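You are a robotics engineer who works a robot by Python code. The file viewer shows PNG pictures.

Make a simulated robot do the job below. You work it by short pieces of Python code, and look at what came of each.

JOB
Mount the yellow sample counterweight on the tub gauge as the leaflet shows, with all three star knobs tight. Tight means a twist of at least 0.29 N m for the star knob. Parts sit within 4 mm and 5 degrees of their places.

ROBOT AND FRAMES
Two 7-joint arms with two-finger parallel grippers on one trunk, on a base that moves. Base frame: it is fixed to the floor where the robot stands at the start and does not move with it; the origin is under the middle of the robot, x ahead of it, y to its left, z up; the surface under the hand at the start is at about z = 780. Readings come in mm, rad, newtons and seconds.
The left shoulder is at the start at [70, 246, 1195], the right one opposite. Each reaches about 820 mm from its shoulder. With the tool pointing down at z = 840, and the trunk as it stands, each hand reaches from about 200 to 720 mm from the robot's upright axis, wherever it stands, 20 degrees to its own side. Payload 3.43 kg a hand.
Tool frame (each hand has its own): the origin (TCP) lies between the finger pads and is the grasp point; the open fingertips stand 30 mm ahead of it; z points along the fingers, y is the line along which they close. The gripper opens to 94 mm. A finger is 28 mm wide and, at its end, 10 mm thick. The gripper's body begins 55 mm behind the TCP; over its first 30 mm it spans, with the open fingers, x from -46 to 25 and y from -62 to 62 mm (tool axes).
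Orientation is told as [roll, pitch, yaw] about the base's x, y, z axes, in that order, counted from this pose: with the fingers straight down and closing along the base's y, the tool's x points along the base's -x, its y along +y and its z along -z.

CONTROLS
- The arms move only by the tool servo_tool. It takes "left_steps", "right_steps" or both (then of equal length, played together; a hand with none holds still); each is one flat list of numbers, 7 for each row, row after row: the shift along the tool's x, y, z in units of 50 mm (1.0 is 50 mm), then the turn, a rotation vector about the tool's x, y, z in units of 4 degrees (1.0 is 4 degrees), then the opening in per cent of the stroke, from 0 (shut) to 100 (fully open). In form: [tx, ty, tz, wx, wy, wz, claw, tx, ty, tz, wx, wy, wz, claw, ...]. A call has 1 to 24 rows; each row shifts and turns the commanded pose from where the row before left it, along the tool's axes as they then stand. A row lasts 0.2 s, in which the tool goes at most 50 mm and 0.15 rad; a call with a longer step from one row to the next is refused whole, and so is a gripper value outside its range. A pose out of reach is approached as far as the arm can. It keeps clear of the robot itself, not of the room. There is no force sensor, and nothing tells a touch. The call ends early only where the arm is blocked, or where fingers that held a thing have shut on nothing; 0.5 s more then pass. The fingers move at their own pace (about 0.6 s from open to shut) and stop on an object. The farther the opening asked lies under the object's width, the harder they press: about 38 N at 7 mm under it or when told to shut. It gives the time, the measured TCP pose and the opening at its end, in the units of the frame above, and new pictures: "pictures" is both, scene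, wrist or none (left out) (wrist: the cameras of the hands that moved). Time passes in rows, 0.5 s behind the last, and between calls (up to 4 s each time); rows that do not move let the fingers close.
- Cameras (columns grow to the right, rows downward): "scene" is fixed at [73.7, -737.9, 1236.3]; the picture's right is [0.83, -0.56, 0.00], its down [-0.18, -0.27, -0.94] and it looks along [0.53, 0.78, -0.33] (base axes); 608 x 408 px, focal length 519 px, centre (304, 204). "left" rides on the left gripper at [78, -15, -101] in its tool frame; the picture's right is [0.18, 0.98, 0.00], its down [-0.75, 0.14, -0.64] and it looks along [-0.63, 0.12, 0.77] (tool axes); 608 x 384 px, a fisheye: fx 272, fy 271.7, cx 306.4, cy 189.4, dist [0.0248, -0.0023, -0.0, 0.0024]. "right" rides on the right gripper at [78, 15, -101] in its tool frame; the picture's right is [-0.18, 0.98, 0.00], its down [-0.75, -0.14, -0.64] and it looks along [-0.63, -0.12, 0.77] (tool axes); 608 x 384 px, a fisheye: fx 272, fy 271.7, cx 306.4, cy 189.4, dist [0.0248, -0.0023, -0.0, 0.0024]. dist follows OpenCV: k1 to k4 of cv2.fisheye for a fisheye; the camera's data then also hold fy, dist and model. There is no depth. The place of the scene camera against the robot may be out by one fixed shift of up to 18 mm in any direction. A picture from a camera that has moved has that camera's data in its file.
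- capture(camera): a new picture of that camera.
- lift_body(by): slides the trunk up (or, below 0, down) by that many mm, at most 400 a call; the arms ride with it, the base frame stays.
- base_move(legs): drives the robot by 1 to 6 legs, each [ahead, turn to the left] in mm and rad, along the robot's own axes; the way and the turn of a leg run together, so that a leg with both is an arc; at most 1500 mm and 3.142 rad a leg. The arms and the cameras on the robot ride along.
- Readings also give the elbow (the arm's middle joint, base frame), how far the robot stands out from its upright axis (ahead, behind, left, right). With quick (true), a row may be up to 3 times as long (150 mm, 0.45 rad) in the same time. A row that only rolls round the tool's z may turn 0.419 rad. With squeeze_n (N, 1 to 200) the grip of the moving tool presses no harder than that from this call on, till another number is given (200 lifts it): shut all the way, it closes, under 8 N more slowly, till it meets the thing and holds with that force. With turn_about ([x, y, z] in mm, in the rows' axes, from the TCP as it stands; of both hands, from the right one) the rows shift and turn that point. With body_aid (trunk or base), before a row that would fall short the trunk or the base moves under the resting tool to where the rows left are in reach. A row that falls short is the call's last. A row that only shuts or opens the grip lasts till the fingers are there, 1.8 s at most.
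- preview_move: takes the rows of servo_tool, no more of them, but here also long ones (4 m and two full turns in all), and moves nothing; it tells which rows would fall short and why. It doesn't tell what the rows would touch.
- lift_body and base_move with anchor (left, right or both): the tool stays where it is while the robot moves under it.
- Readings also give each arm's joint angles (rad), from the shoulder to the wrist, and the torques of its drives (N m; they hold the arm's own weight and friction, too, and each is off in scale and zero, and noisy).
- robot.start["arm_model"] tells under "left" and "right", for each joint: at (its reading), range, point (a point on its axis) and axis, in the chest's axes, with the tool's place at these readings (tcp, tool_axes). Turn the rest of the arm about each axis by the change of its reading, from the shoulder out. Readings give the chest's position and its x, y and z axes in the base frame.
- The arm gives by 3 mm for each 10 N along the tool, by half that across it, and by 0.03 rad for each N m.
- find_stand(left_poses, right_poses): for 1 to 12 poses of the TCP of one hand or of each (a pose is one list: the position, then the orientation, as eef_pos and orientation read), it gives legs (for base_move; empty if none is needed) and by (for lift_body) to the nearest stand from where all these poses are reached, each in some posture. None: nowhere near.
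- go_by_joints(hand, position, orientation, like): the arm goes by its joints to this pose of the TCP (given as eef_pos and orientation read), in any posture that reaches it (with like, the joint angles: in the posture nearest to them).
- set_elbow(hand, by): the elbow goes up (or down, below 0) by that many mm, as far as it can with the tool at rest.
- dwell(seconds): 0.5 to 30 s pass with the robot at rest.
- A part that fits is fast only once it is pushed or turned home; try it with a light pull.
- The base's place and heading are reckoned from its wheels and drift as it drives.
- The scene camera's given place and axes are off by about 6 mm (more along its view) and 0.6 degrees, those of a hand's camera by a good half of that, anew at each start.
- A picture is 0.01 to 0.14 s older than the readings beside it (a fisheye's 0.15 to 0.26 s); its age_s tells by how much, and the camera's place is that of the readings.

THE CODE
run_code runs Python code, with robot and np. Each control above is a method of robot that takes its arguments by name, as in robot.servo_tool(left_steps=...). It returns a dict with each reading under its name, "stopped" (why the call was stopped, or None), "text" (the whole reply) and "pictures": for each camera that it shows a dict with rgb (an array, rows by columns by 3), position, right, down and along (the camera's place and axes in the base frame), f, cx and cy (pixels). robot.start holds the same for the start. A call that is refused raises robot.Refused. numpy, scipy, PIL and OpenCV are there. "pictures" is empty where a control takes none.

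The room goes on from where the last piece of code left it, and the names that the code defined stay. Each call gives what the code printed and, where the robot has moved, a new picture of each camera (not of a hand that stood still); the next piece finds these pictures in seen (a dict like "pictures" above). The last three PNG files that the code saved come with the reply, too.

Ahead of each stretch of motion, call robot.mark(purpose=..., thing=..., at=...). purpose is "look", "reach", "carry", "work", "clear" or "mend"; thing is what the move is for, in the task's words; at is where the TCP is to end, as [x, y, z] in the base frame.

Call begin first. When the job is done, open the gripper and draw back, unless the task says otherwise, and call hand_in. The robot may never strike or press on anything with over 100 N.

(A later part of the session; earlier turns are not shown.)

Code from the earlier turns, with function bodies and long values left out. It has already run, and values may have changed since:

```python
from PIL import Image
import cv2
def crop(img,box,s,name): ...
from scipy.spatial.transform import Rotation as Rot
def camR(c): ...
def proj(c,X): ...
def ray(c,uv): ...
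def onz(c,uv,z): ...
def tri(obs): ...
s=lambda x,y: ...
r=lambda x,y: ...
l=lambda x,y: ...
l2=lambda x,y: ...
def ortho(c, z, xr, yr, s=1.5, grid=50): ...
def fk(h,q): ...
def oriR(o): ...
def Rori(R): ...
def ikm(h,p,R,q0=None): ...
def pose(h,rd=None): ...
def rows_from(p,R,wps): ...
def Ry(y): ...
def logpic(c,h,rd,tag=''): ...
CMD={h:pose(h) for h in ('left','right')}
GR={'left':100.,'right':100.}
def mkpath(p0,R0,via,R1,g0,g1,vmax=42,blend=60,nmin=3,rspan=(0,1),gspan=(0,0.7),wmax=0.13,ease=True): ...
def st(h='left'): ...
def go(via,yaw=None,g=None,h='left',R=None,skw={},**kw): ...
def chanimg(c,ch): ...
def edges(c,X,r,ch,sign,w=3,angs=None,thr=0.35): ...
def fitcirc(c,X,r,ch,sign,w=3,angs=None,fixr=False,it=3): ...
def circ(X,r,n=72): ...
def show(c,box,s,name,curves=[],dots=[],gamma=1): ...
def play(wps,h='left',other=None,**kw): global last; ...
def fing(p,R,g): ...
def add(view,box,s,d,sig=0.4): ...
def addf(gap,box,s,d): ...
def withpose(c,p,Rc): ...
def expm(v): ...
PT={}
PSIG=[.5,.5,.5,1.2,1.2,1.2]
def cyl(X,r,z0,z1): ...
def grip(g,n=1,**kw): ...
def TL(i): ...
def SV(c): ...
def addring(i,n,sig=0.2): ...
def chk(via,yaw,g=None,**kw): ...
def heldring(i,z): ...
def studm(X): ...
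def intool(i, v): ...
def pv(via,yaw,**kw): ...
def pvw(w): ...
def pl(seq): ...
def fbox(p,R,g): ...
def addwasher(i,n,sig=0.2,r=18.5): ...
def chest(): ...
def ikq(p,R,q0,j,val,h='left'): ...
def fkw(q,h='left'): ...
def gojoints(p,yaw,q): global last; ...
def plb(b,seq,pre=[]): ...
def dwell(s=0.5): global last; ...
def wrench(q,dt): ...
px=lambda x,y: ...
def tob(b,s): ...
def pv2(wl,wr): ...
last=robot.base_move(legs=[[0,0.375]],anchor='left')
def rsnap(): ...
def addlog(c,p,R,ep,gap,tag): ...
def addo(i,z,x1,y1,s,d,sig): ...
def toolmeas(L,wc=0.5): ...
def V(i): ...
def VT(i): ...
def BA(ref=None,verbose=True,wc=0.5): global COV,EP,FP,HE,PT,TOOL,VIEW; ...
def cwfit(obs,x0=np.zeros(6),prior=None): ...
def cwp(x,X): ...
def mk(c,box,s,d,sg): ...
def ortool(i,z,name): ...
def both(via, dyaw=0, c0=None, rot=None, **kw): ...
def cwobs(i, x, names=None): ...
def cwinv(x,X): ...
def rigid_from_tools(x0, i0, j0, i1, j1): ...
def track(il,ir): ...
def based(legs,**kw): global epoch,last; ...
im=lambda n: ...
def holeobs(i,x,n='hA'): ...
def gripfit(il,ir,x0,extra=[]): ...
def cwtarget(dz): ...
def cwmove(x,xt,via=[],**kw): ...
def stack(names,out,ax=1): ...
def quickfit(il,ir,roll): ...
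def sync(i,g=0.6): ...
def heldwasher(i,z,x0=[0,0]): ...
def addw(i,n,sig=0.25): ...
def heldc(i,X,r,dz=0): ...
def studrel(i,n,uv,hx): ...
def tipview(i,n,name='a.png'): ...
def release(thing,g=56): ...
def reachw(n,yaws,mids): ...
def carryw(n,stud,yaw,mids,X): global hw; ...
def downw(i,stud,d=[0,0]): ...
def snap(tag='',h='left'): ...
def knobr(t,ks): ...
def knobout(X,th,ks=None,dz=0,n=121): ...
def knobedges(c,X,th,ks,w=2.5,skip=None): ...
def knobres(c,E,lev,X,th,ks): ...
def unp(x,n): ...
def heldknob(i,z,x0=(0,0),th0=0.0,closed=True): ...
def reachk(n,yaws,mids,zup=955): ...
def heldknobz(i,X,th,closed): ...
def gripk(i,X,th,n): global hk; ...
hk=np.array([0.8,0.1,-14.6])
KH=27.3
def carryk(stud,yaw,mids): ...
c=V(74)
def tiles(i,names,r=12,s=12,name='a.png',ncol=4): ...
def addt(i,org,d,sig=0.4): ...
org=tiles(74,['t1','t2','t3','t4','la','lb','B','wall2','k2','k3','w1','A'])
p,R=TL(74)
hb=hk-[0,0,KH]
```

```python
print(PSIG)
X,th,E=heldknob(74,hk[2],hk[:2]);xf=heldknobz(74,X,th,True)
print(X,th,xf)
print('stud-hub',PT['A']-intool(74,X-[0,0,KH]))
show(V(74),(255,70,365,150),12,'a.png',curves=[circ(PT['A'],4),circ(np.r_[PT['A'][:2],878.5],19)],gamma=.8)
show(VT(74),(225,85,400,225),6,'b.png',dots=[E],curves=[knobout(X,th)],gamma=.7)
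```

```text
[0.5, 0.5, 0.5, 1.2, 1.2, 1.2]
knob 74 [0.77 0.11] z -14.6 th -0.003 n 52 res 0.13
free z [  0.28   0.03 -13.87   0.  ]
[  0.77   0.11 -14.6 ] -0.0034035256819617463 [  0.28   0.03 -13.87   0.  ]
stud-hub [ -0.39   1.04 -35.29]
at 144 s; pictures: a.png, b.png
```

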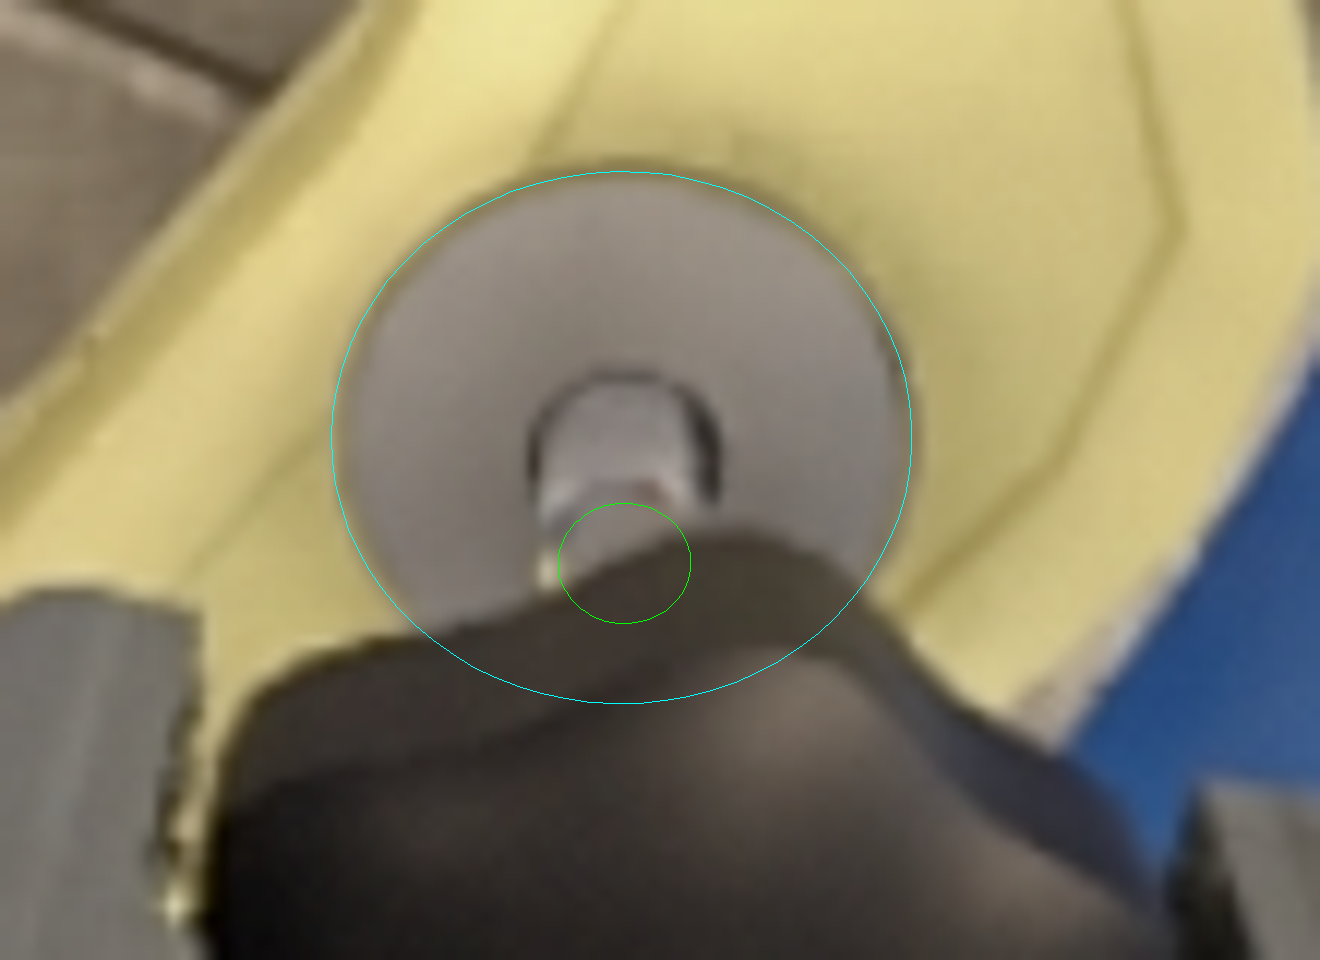

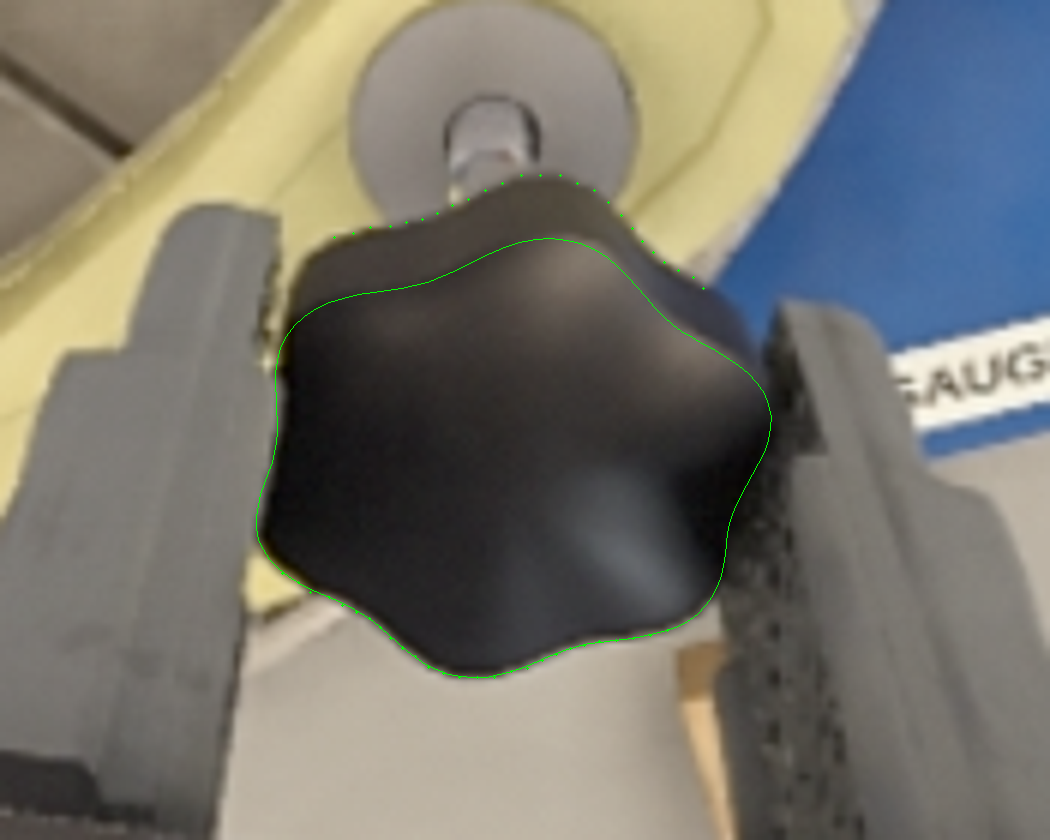

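```python
hk=np.array([0.6,0.1,-14.3])
p,R=CMD['left'];d=np.array([-0.7,1.0,0])
play([(p+d*f+[0,0,-dz],R,0) for f,dz in ((.5,10),(1,22),(1,30),(1,33),(1,33.5))]);st()
i=snap('knob at tip A');print(TL(i)[0],'stud-hub',PT['A']-intool(i,hk-[0,0,KH]))
org=tiles(i,['t1','t2','t3','t4','la','lb','B','wall2'])
show(V(i),(255,60,365,140),12,'b.png',curves=[circ(PT['A'],4),circ(np.r_[PT['A'][:2],878.5],19)],gamma=.8)
```

```text
t 145.7 pos [682.5 204.3 940.6] ori [0.004, 0.004, 2.847] err [ 0.4  -1.28 -0.86] rerr mrad [-4.99 -2.67 -3.01] gap 44.7 
  q [2.361, -0.042, -0.663, 2.03, 1.056, -0.757, 2.496] tau [12.51, -3.44, -2.99, -4.46, 0.23, 0.13, 0.09]
pic 75 knob at tip A 2
[681.01 204.61 940.67] stud-hub [ 1.07  0.55 -1.55]
t1 [141. 146.]
t2 [436. 142.]
t3 [717. 141.]
t4 [1010.  149.]
la [148. 427.]
lb [437. 434.]
B [723. 436.]
wall2 [1003.  431.]
at 146 s; pictures: scene, left, a.png, b.png
```

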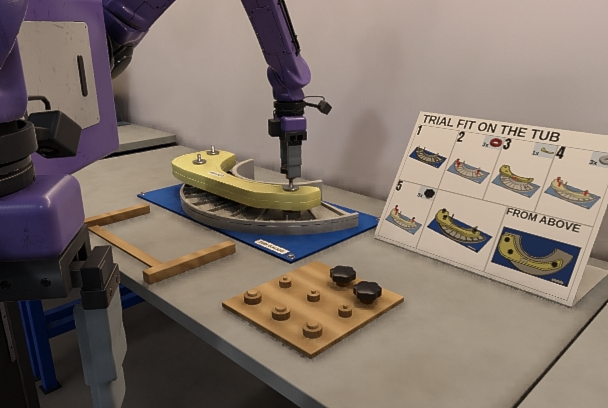

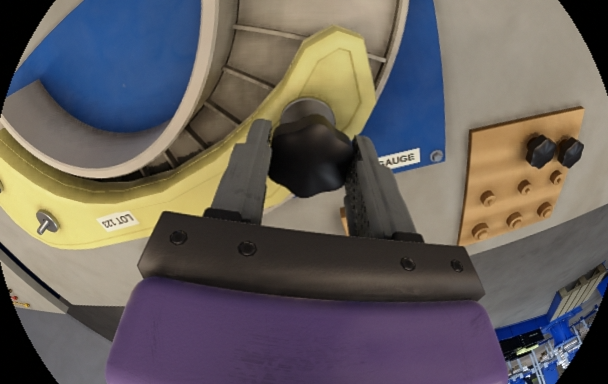

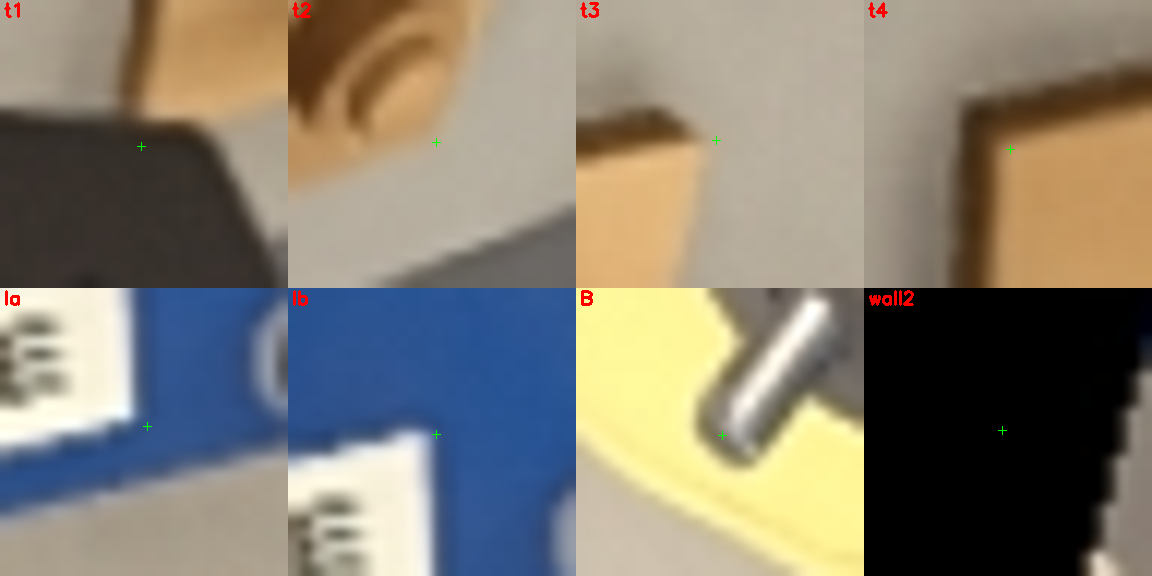

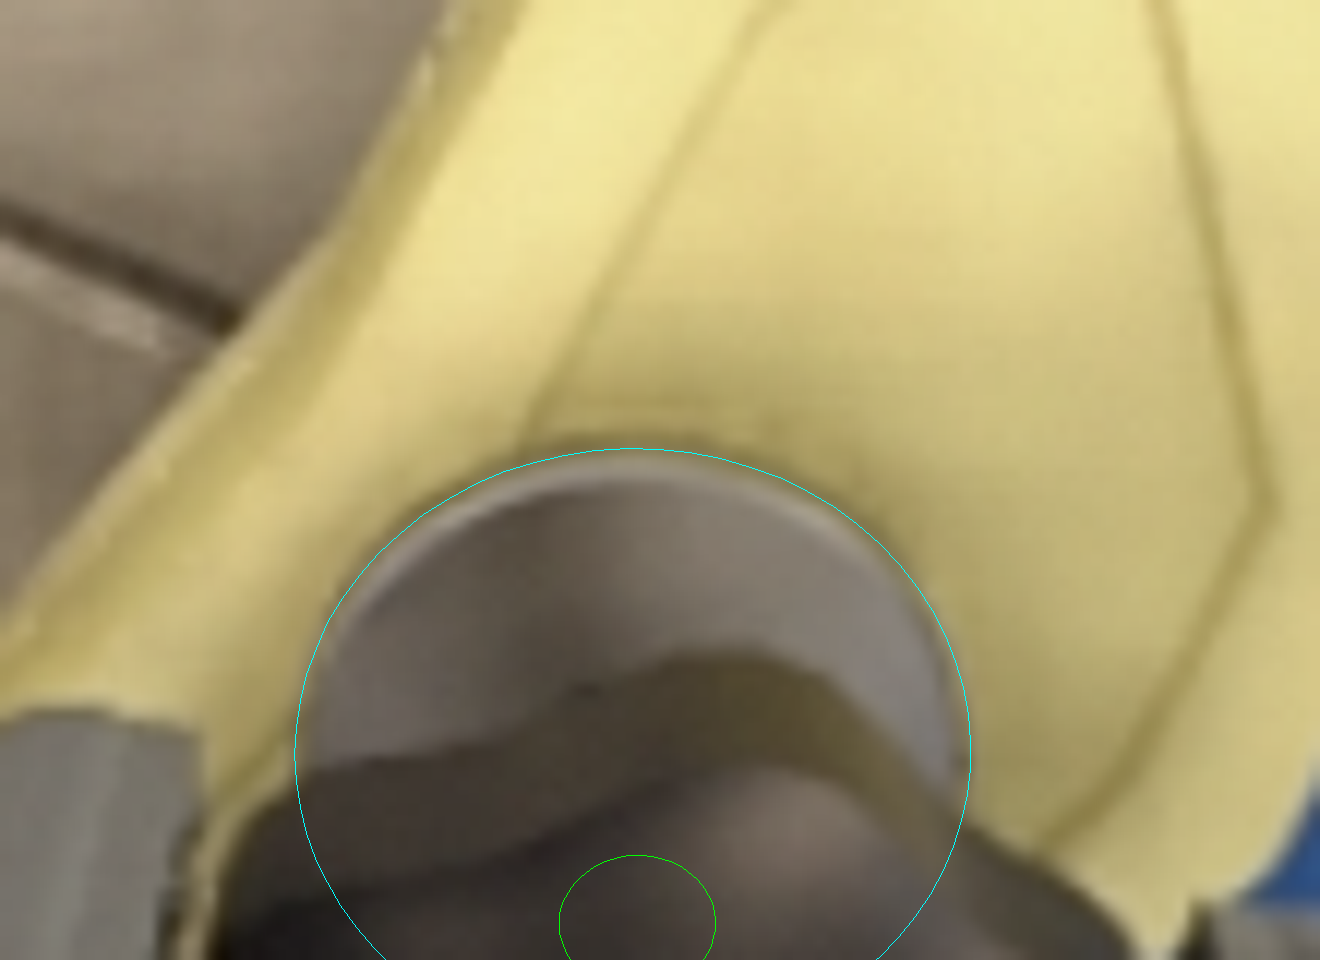

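```python
addt(75,org,dict(t2=(436,138,.6),t3=(706,138),t4=(997,141),la=(138,421),lb=(431,429),B=(731,436,.6)))
BA(verbose=['A'])
p,R=TL(75);print(p,1000*Rot.from_matrix(R@CMD['left'][1].T).as_rotvec(),CMD['left'][0])
print('stud-hub',PT['A']-intool(75,hk-[0,0,KH]))
show(V(i),(255,60,365,140),12,'b.png',curves=[circ(PT['A'],4),circ(np.r_[PT['A'][:2],878.5],18),circ(np.r_[PT['A'][:2],878.5],5)],gamma=.8)
show(V(74),(255,70,365,150),12,'a.png',curves=[circ(PT['A'],4),circ(np.r_[PT['A'][:2],878.5],18),circ(np.r_[PT['A'][:2],878.5],5)],gamma=.8)
```

```text
chi2 418.7 n 534 HE [  78.86  -16.99 -104.82] [-1.24  8.28 -0.67 -0.26  0.77  0.18] R [ 79.07  15.51 -98.99] [-4.3   2.89  0.73] EP {0: array([-0.18,  0.51, -2.39]), 1: array([-1.03,  2.  , -9.01]), 2: array([1.53, 1.05, 2.4 ]), 3: array([ 1.48, -0.22, 10.97]), 4: array([-1.09,  0.79,  6.84])}
0 [ 0.34 -0.15  0.66 -0.12 -1.06 -0.26] rms 0.45 [('i9', [-0.3, 1.9])]
71 [-0.44  0.03 -0.25  0.    0.02  0.  ] rms 0.06 []
74 [ 0.86 -0.23  0.02  0.05 -0.58  0.05] rms 0.26 []
75 [ 0.04 -0.29  0.67 -0.6   0.21 -0.25] rms 0.25 []
A [681.59 205.17 897.57] [0.29 0.29 0.43]
[681.08 204.32 941.34] [-5.05 -2.94 -2.2 ] [682.1  205.58 941.46]
stud-hub [ 0.99  0.98 -2.17]
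at 146 s; pictures: b.png, a.png
```

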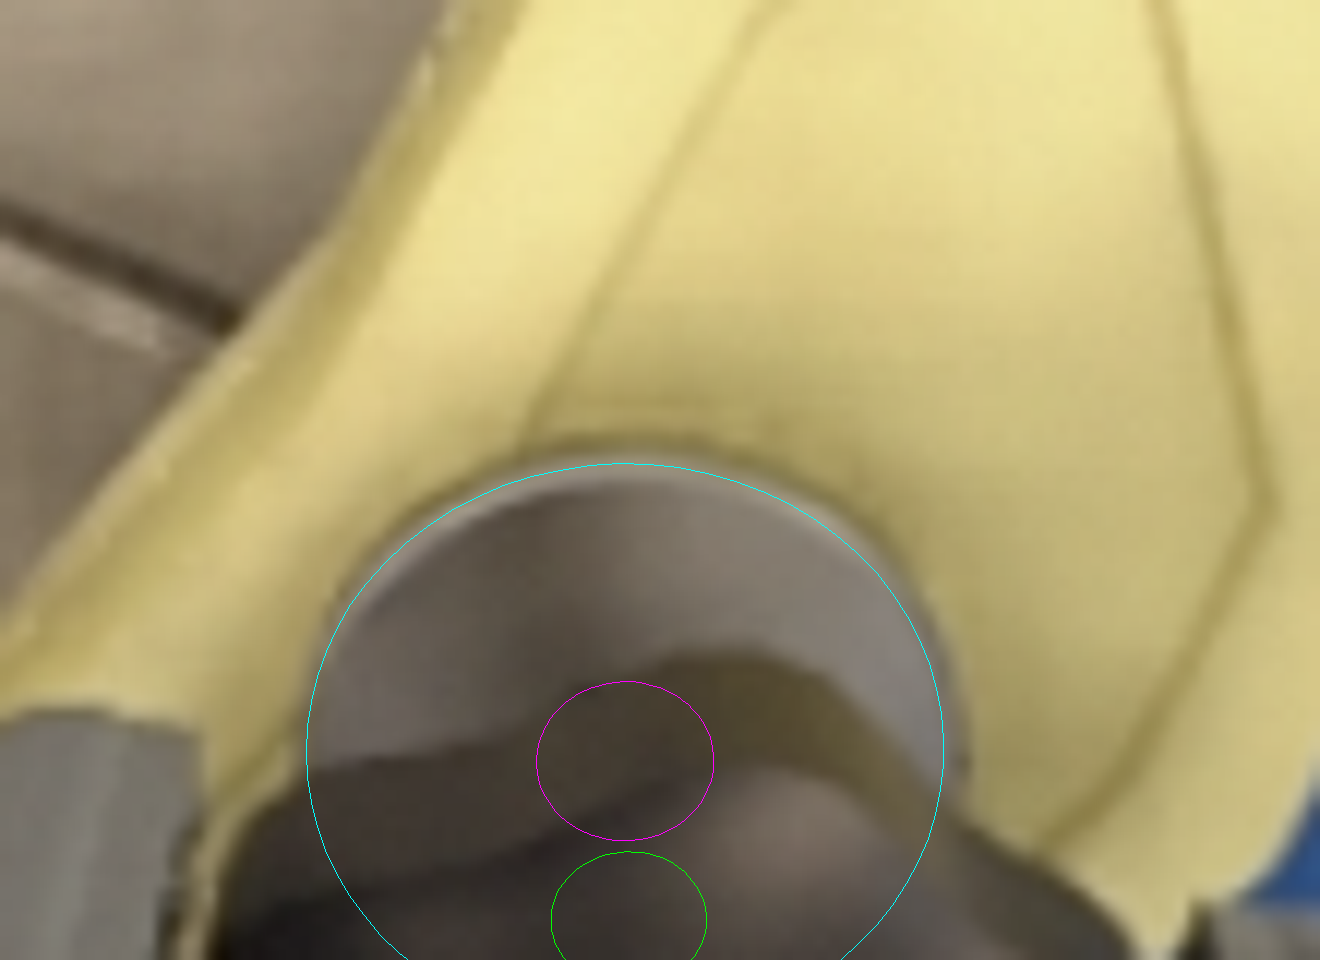

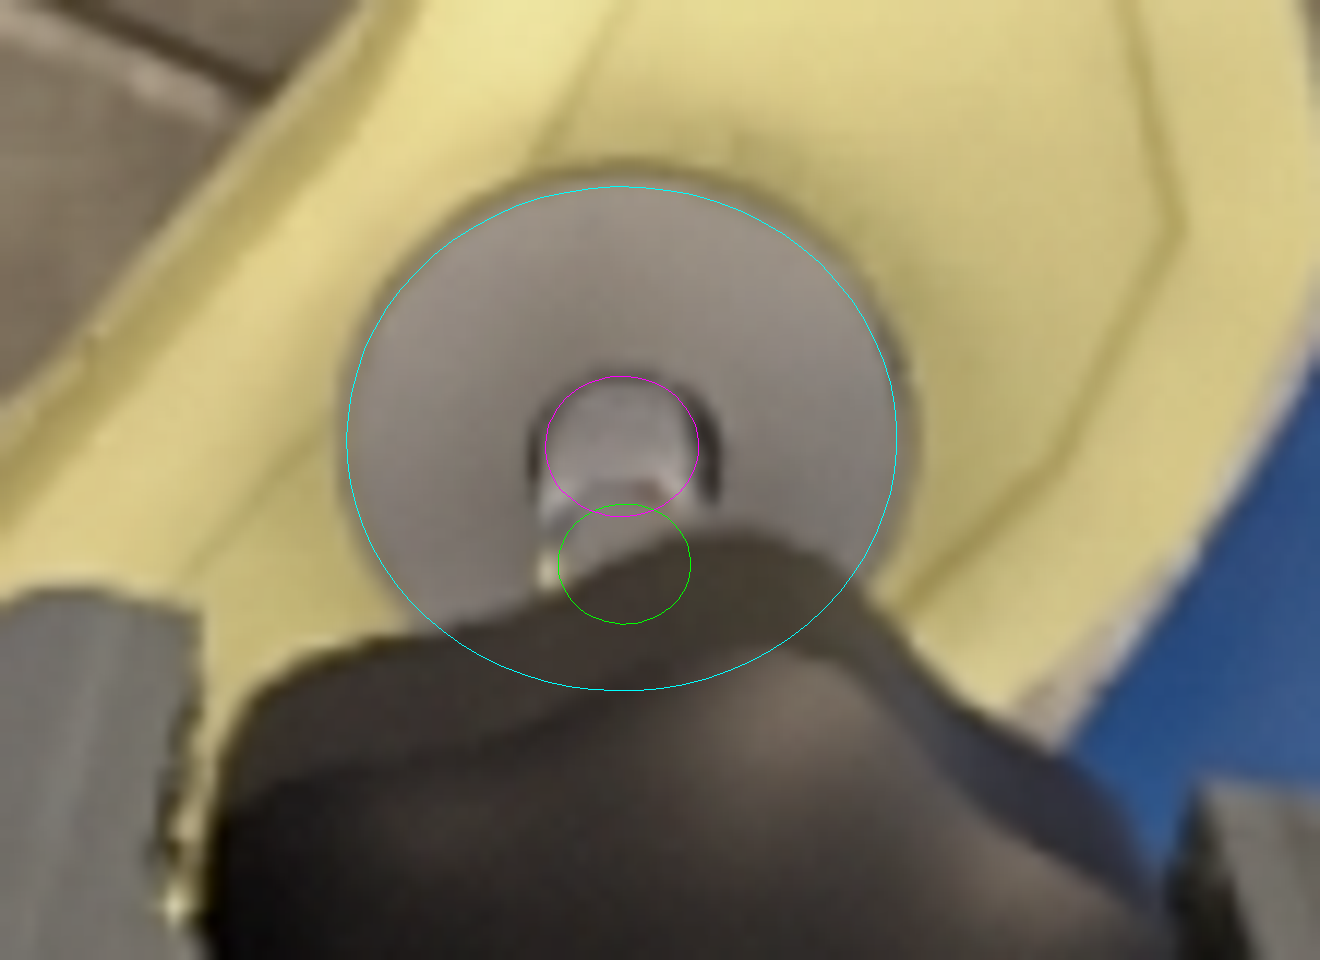

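```python
p,R=CMD['left'];d=np.array([0.7,0.7,0]);R2=expm([0.003,0.002,0])@R
play([(p+d+[0,0,-dz],R2,0) for dz in (1.5,4.5,7)]);st()
i=snap('knob on tip A');print(TL(i)[0],CMD['left'][0],'stud-hub',PT['A']-intool(i,hk-[0,0,KH]))
X,th,E=heldknob(i,hk[2],hk[:2]);xf=heldknobz(i,X,th,True)
```

```text
t 146.6 pos [682.1 204.2 933.7] ori [0.004, 0.004, 2.847] err [-0.7  -2.08 -0.76] rerr mrad [-7.99 -4.67 -3.01] gap 44.7 
  q [2.346, -0.026, -0.656, 2.021, 1.059, -0.74, 2.484] tau [12.45, -3.58, -3.2, -3.8, 0.26, 0.13, 0.09]
pic 76 knob on tip A 2
[682.06 205.91 934.  ] [682.8  206.28 934.46] stud-hub [-0.   -0.66  5.17]
knob 76 [1.4  1.69] z -14.3 th -0.032 n 34 res 0.32
free z [  0.17   1.41 -12.79  -0.03]
at 147 s; pictures: scene, left
```

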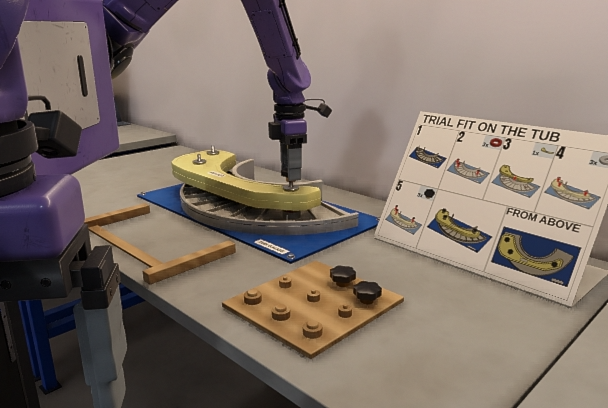

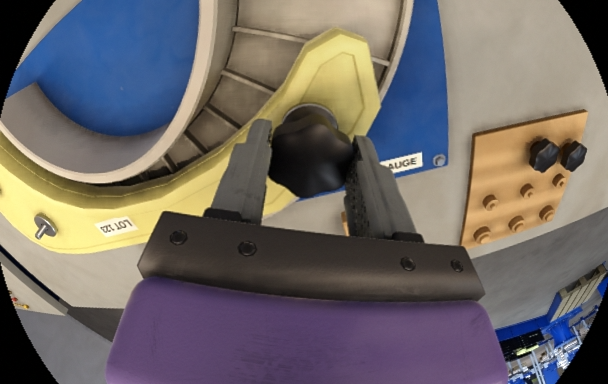

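```python
show(VT(75),(255,95,375,205),7,'a.png',curves=[knobout(hk,0)],gamma=.6)
show(VT(76),(255,95,375,205),7,'b.png',curves=[knobout(hk,0)],gamma=.6)
a=np.hstack([np.array(Image.open('a.png')),np.array(Image.open('b.png'))]);Image.fromarray(a).save('a.png')
show(SV(seen['scene']),(265,150,320,200),16,'b.png',gamma=.7)
```

```text
at 147 s; pictures: a.png, b.png
```

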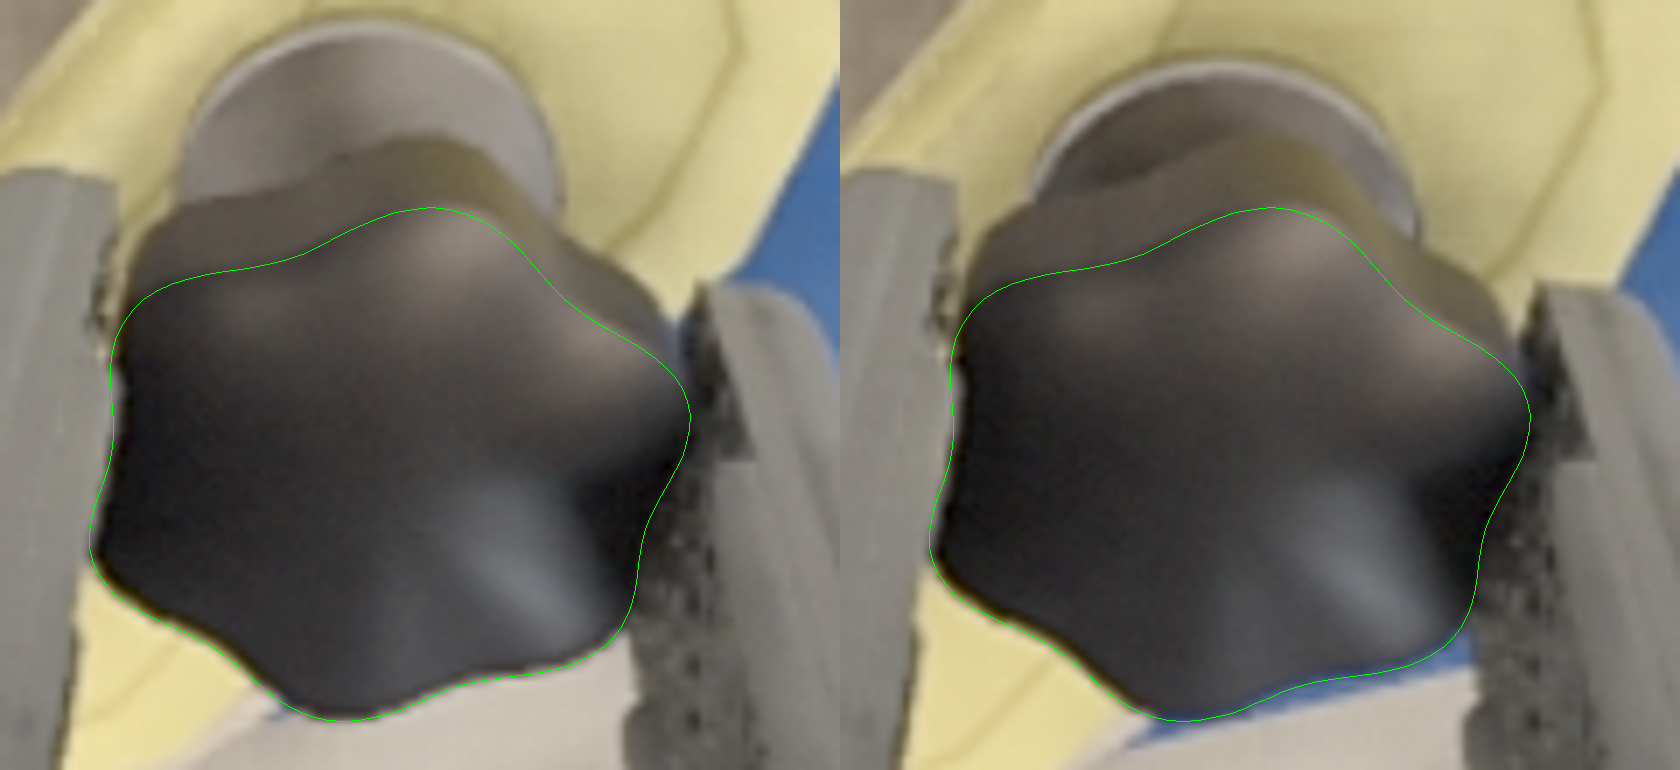

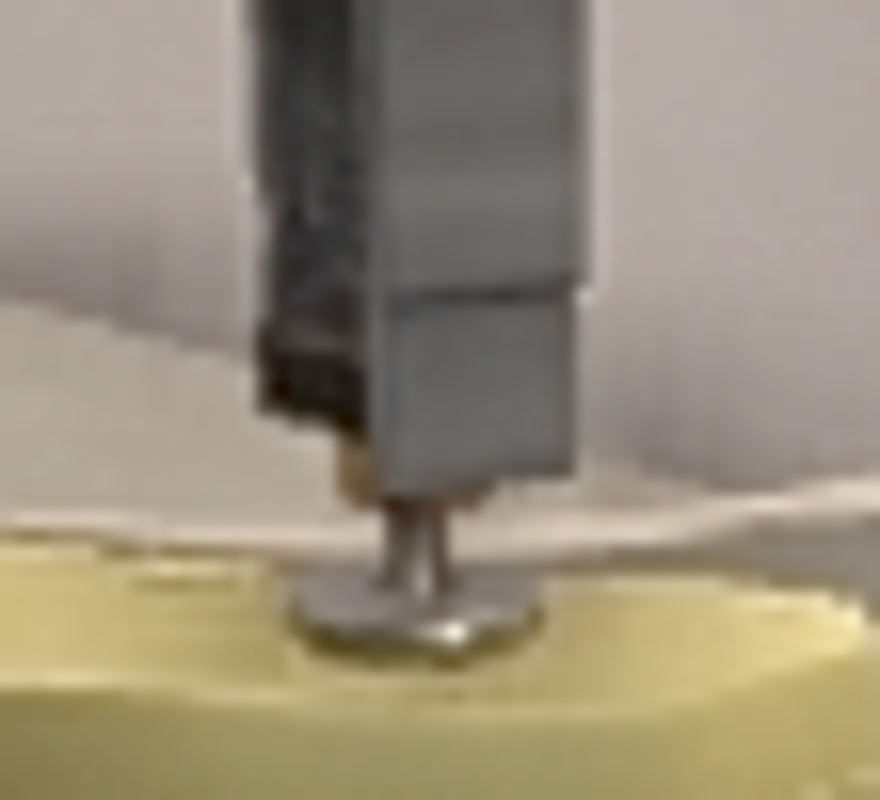

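```python
p,R=CMD['left']
play([(p+[-0.2,-0.4,-dz],R,0) for dz in (2,4)]);st()
i=snap('knob on thread A');print(TL(i)[0],CMD['left'][0],'stud-hub',PT['A']-intool(i,hk-[0,0,KH]))
```

```text
t 147.3 pos [683.6 205.3 929.5] ori [0.004, 0.004, 2.847] err [ 1.   -0.58 -0.96] rerr mrad [-7.99 -4.67 -3.01] gap 44.7 
  q [2.337, -0.019, -0.651, 2.019, 1.061, -0.728, 2.473] tau [13.08, -2.93, -2.87, -3.4, 0.24, 0.13, 0.07]
pic 77 knob on thread A 2
[682.82 205.85 929.65] [682.6  205.88 930.46] stud-hub [-0.77 -0.62  9.52]
at 147 s; pictures: scene, left
```

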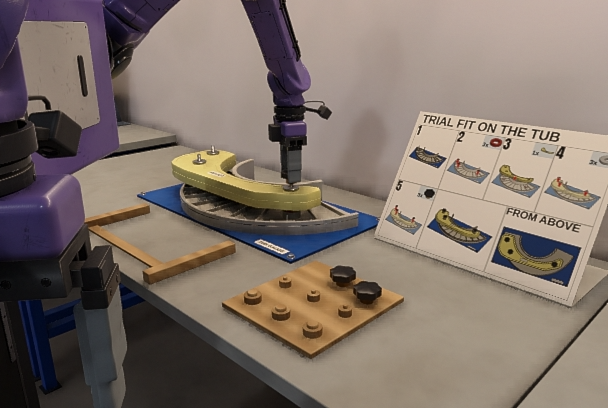

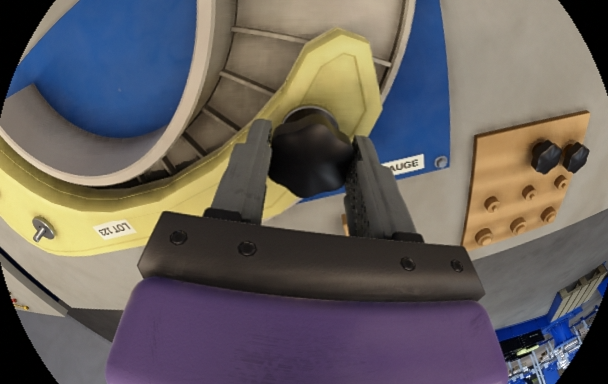

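```python
p,R=CMD['left']
play([(p+[-0.2,-0.2,-dz],R,0) for dz in (2.5,5)]);st()
i=snap('knob on thread A');print(TL(i)[0],CMD['left'][0],'stud-hub',PT['A']-intool(i,hk-[0,0,KH]))
def kview(i,j=None,box=(265,150,320,200)):
    show(VT(i),(255,95,375,205),7,'a.png',curves=[knobout(hk,0)],gamma=.6)
    sc=robot.capture(camera='scene')['pictures']['scene']
    show(SV(sc),box,770/(box[3]-box[1]),'b.png',gamma=.7)
    a=np.hstack([np.array(Image.open('a.png')),np.array(Image.open('b.png').resize((847,770)))]);Image.fromarray(a).save('a.png');import os;os.remove('b.png')
kview(i)
```

```text
t 148.2 pos [682.3 204.6 927. ] ori [0.002, 0.003, 2.848] err [-0.1  -1.08  1.54] rerr mrad [-5.78 -4.29 -2.  ] gap 44.7 
  q [2.33, -0.016, -0.646, 2.016, 1.063, -0.719, 2.471] tau [11.27, -3.22, -1.88, -1.92, 0.05, 0.02, 0.07]
pic 78 knob on thread A 2
[681.48 205.81 926.89] [682.4  205.68 925.46] stud-hub [ 0.57 -0.62 12.28]
at 148 s; pictures: scene, a.png
```

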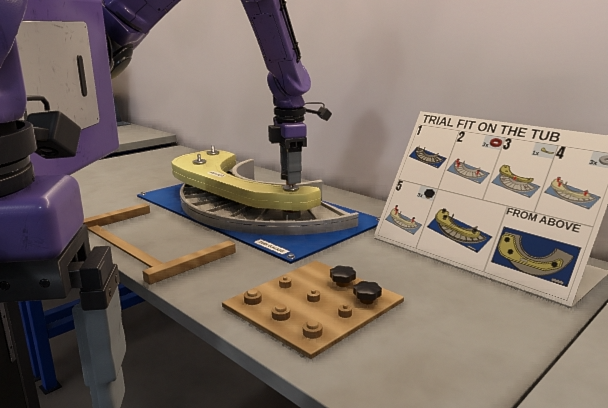

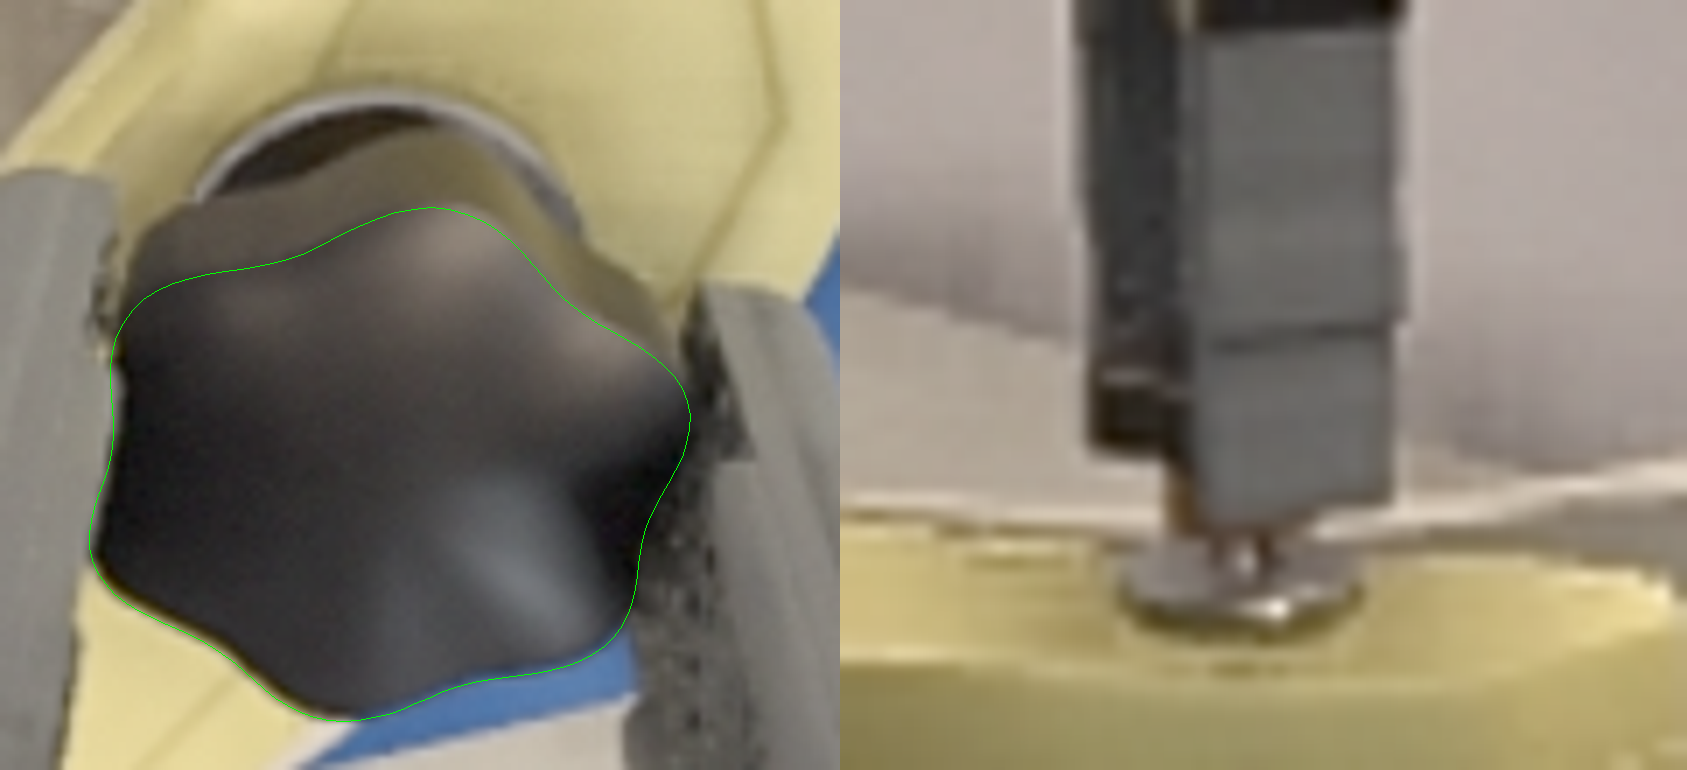

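```python
def turn(steps,g=None,dz=None):
    global last
    g=GR['left'] if g is None else g
    gs=[g]*len(steps) if np.isscalar(g) else g
    dz=[0]*len(steps) if dz is None else dz
    rows=[]
    for a,gg,z in zip(steps,gs,dz): rows+=[0.,0.,float(z)/50,0.,0.,float(np.degrees(a)/4),float(gg)]
    last=robot.servo_tool(left_steps=rows)
    p,R=CMD['left'];CMD['left']=(p+R@[0,0,sum(dz)],R@expm([0,0,sum(steps)]));GR['left']=gs[-1]
    extra=[k for k in last if k not in robot.start and 'allow a turn' not in k]
    if last['stopped'] or extra: print('!!',last['stopped'],{k:last[k] for k in extra})
    st();print(last.get("left joints allow a turn about the tool's z of"))
    if last['stopped']: raise RuntimeError('stopped')
robot.mark(purpose='work',thing='star knob',at=[682,205,920.5])
turn([0.2,0.35]+[0.41]*5)
i=snap('turn A1');print(TL(i)[0],CMD['left'][0],'stud-hub',PT['A']-intool(i,hk-[0,0,KH]));kview(i)
```

```text
t 150.1 pos [681.9 204.9 926.9] ori [-0.001, -0.005, 0.261] err [-0.5  -0.78  1.44] rerr mrad [-2.69 -7.11 10.99] gap 44.7 
  q [2.555, 0.346, -0.466, 2.018, 0.119, -0.52, 0.513] tau [10.44, -5.03, 1.67, -3.23, 0.2, 0.16, 0.0]
[4.538, -3.142]
pic 79 turn A1 2
[681.71 205.02 925.67] [682.4  205.68 925.46] stud-hub [-0.88 -0.14 13.5 ]
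at 150 s; pictures: scene, left, a.png
```

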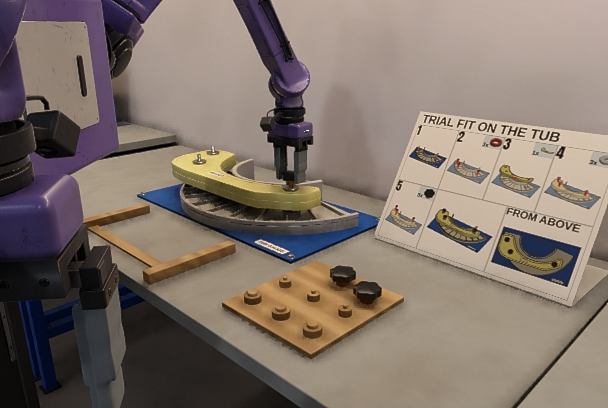

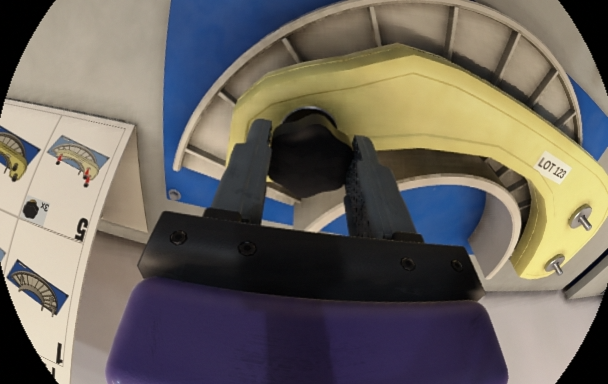

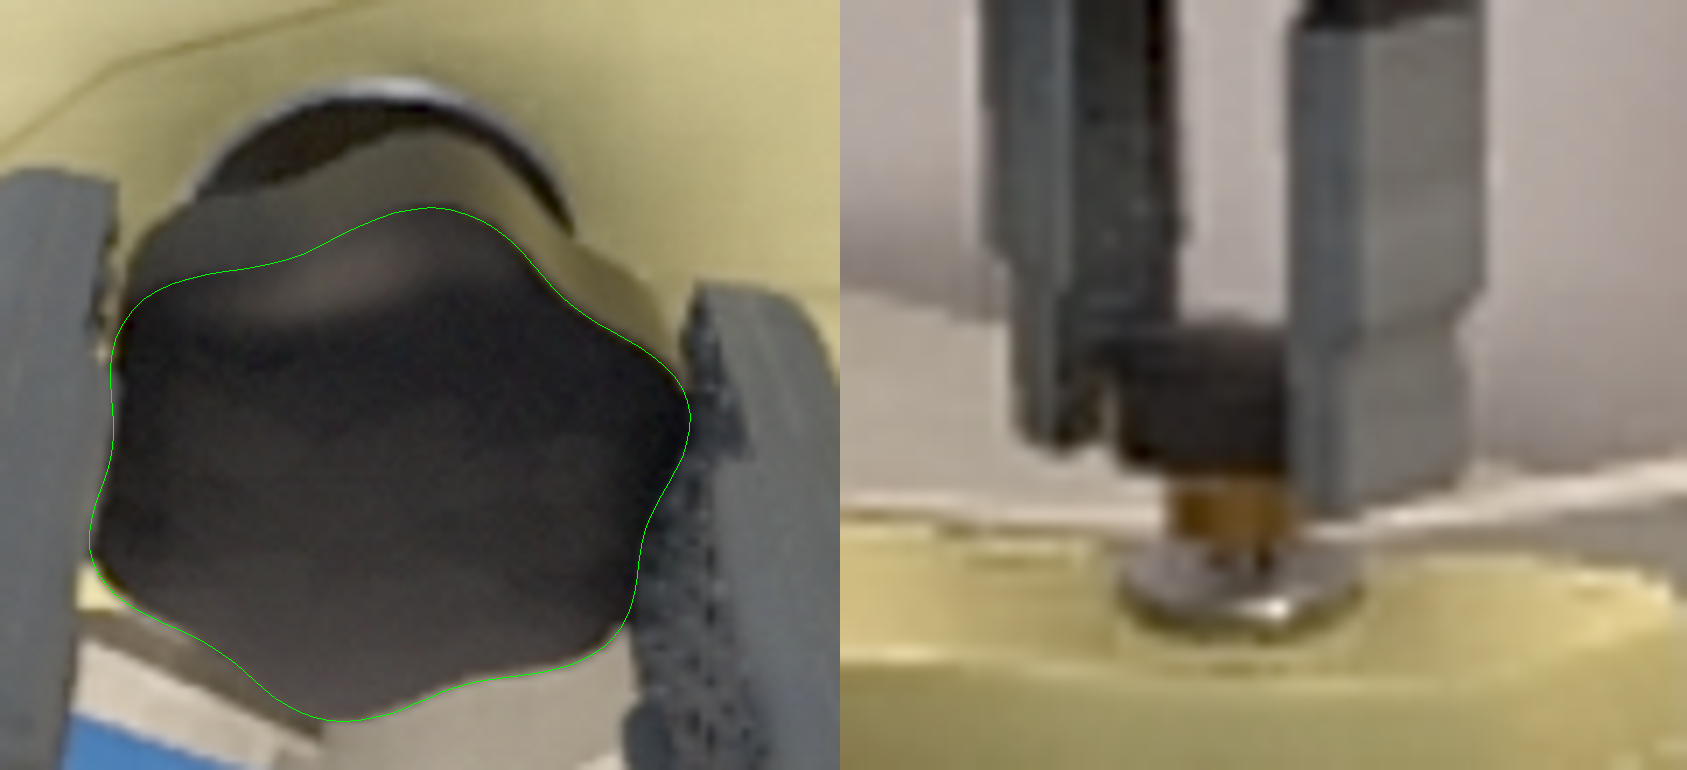

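```python
TOT=2.6
s=[0.14]+[0.41]*8+[0.25];turn(s,dz=[0.8]+[0]*9);TOT+=sum(s)
i=snap('turn A2');print(TOT,TL(i)[0],CMD['left'][0],'stud-hub',PT['A']-intool(i,hk-[0,0,KH]));kview(i)
```

```text
t 152.7 pos [681.9 204.  926. ] ori [0.002, 0.003, 2.866] err [-0.5  -1.68  1.33] rerr mrad [-5.74 -4.34  2.81] gap 44.7 
  q [2.834, 0.899, -0.332, 2.016, -0.876, -0.867, -2.278] tau [7.16, -9.4, 5.74, -2.06, 0.31, -0.05, 0.07]
[0.873, -6.283]
pic 80 turn A2 2
6.27 [681.59 205.23 925.8 ] [682.4  205.68 924.67] stud-hub [ 0.48 -0.03 13.37]
at 153 s; pictures: scene, left, a.png
```

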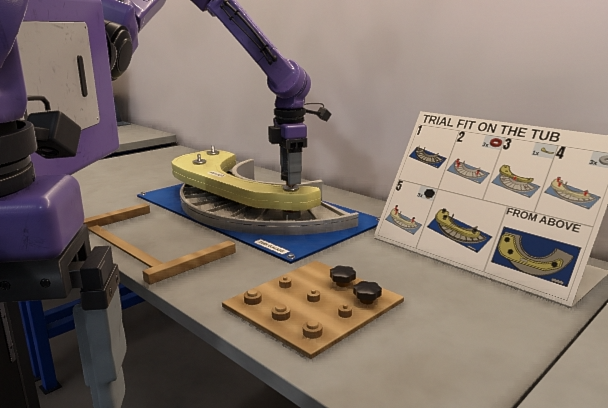

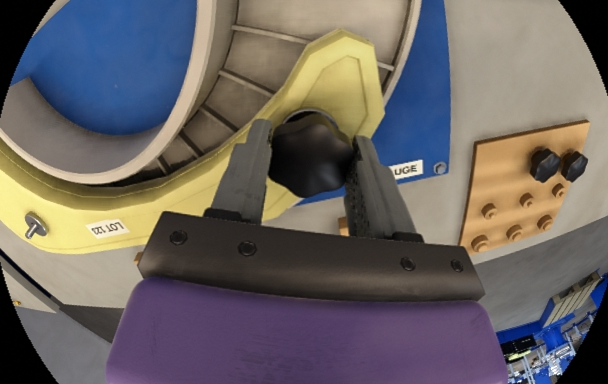

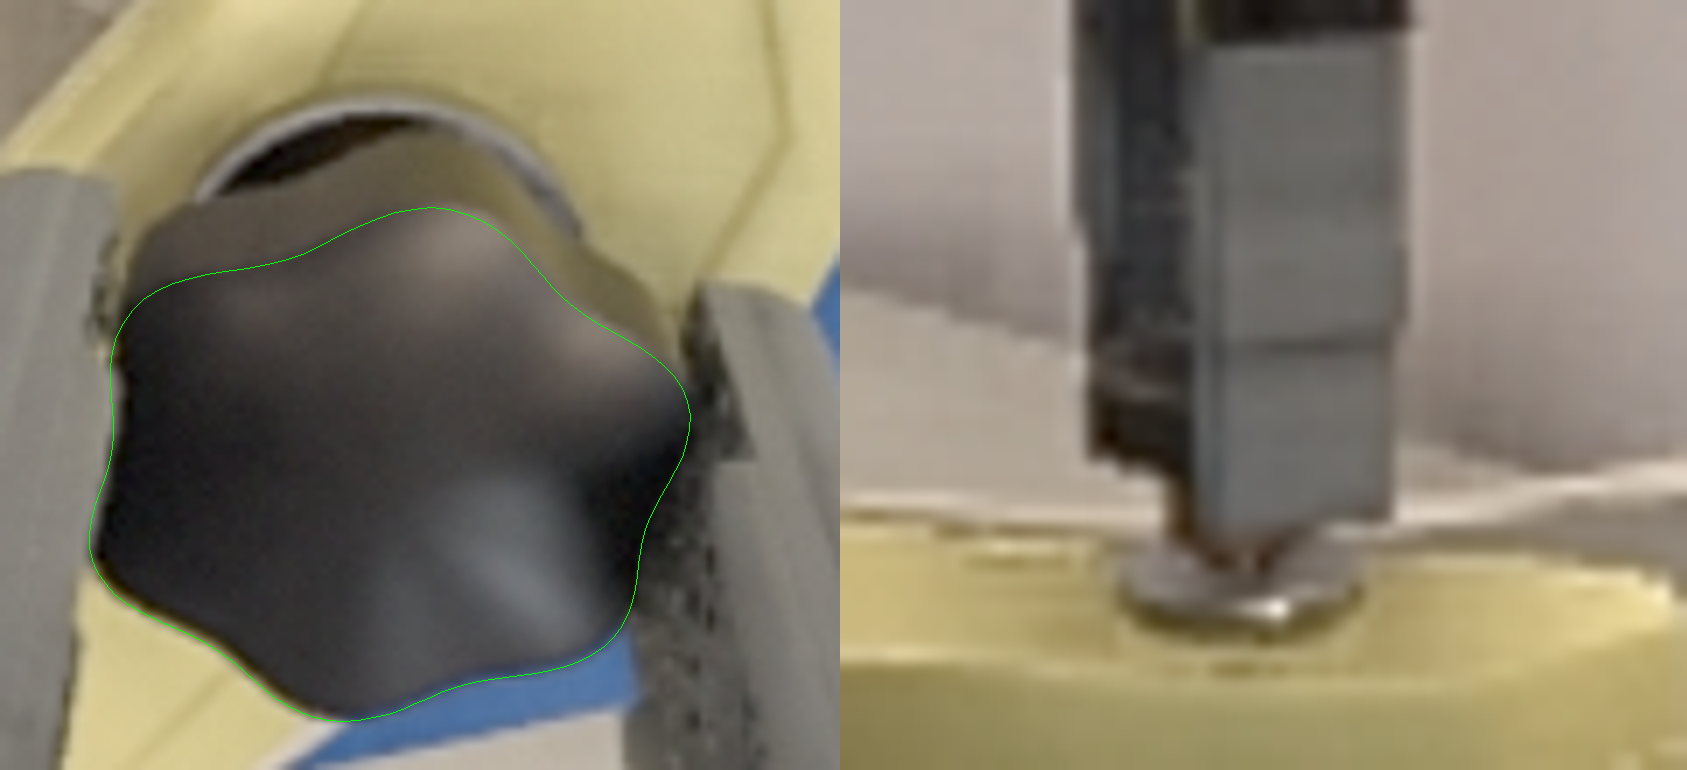

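```python
print(last['left_elbow'])
def seg(a,e0=0.22,e1=0.22,m=0.418):
    s=np.sign(a);a=abs(a);n=int(np.ceil((a-e0-e1)/m));return [s*x for x in [e0]+[(a-e0-e1)/n]*n+[e1]]
def rewind(a=2*np.pi,g=61):
    s=seg(-a);turn([0]+s+[0],g=[g]*(len(s)+1)+[0])
rewind()
i=snap('regrip A');print(TL(i)[0],CMD['left'][0]);kview(i)
```

```text
[513.2, 376.8, 1351.0]
t 157.7 pos [682.1 205.7 923.9] ori [0.002, -0.001, 2.863] err [-0.3   0.02 -0.77] rerr mrad [-4.65 -0.49 -0.18] gap 44.7 
  q [2.243, -0.112, -0.712, 2.012, 1.262, -0.826, 2.412] tau [13.59, -3.0, -3.82, -3.14, 0.19, 0.04, 0.11]
[6.283, -0.524]
pic 81 regrip A 2
[681.71 205.89 924.23] [682.4  205.68 924.67]
at 158 s; pictures: scene, a.png
```

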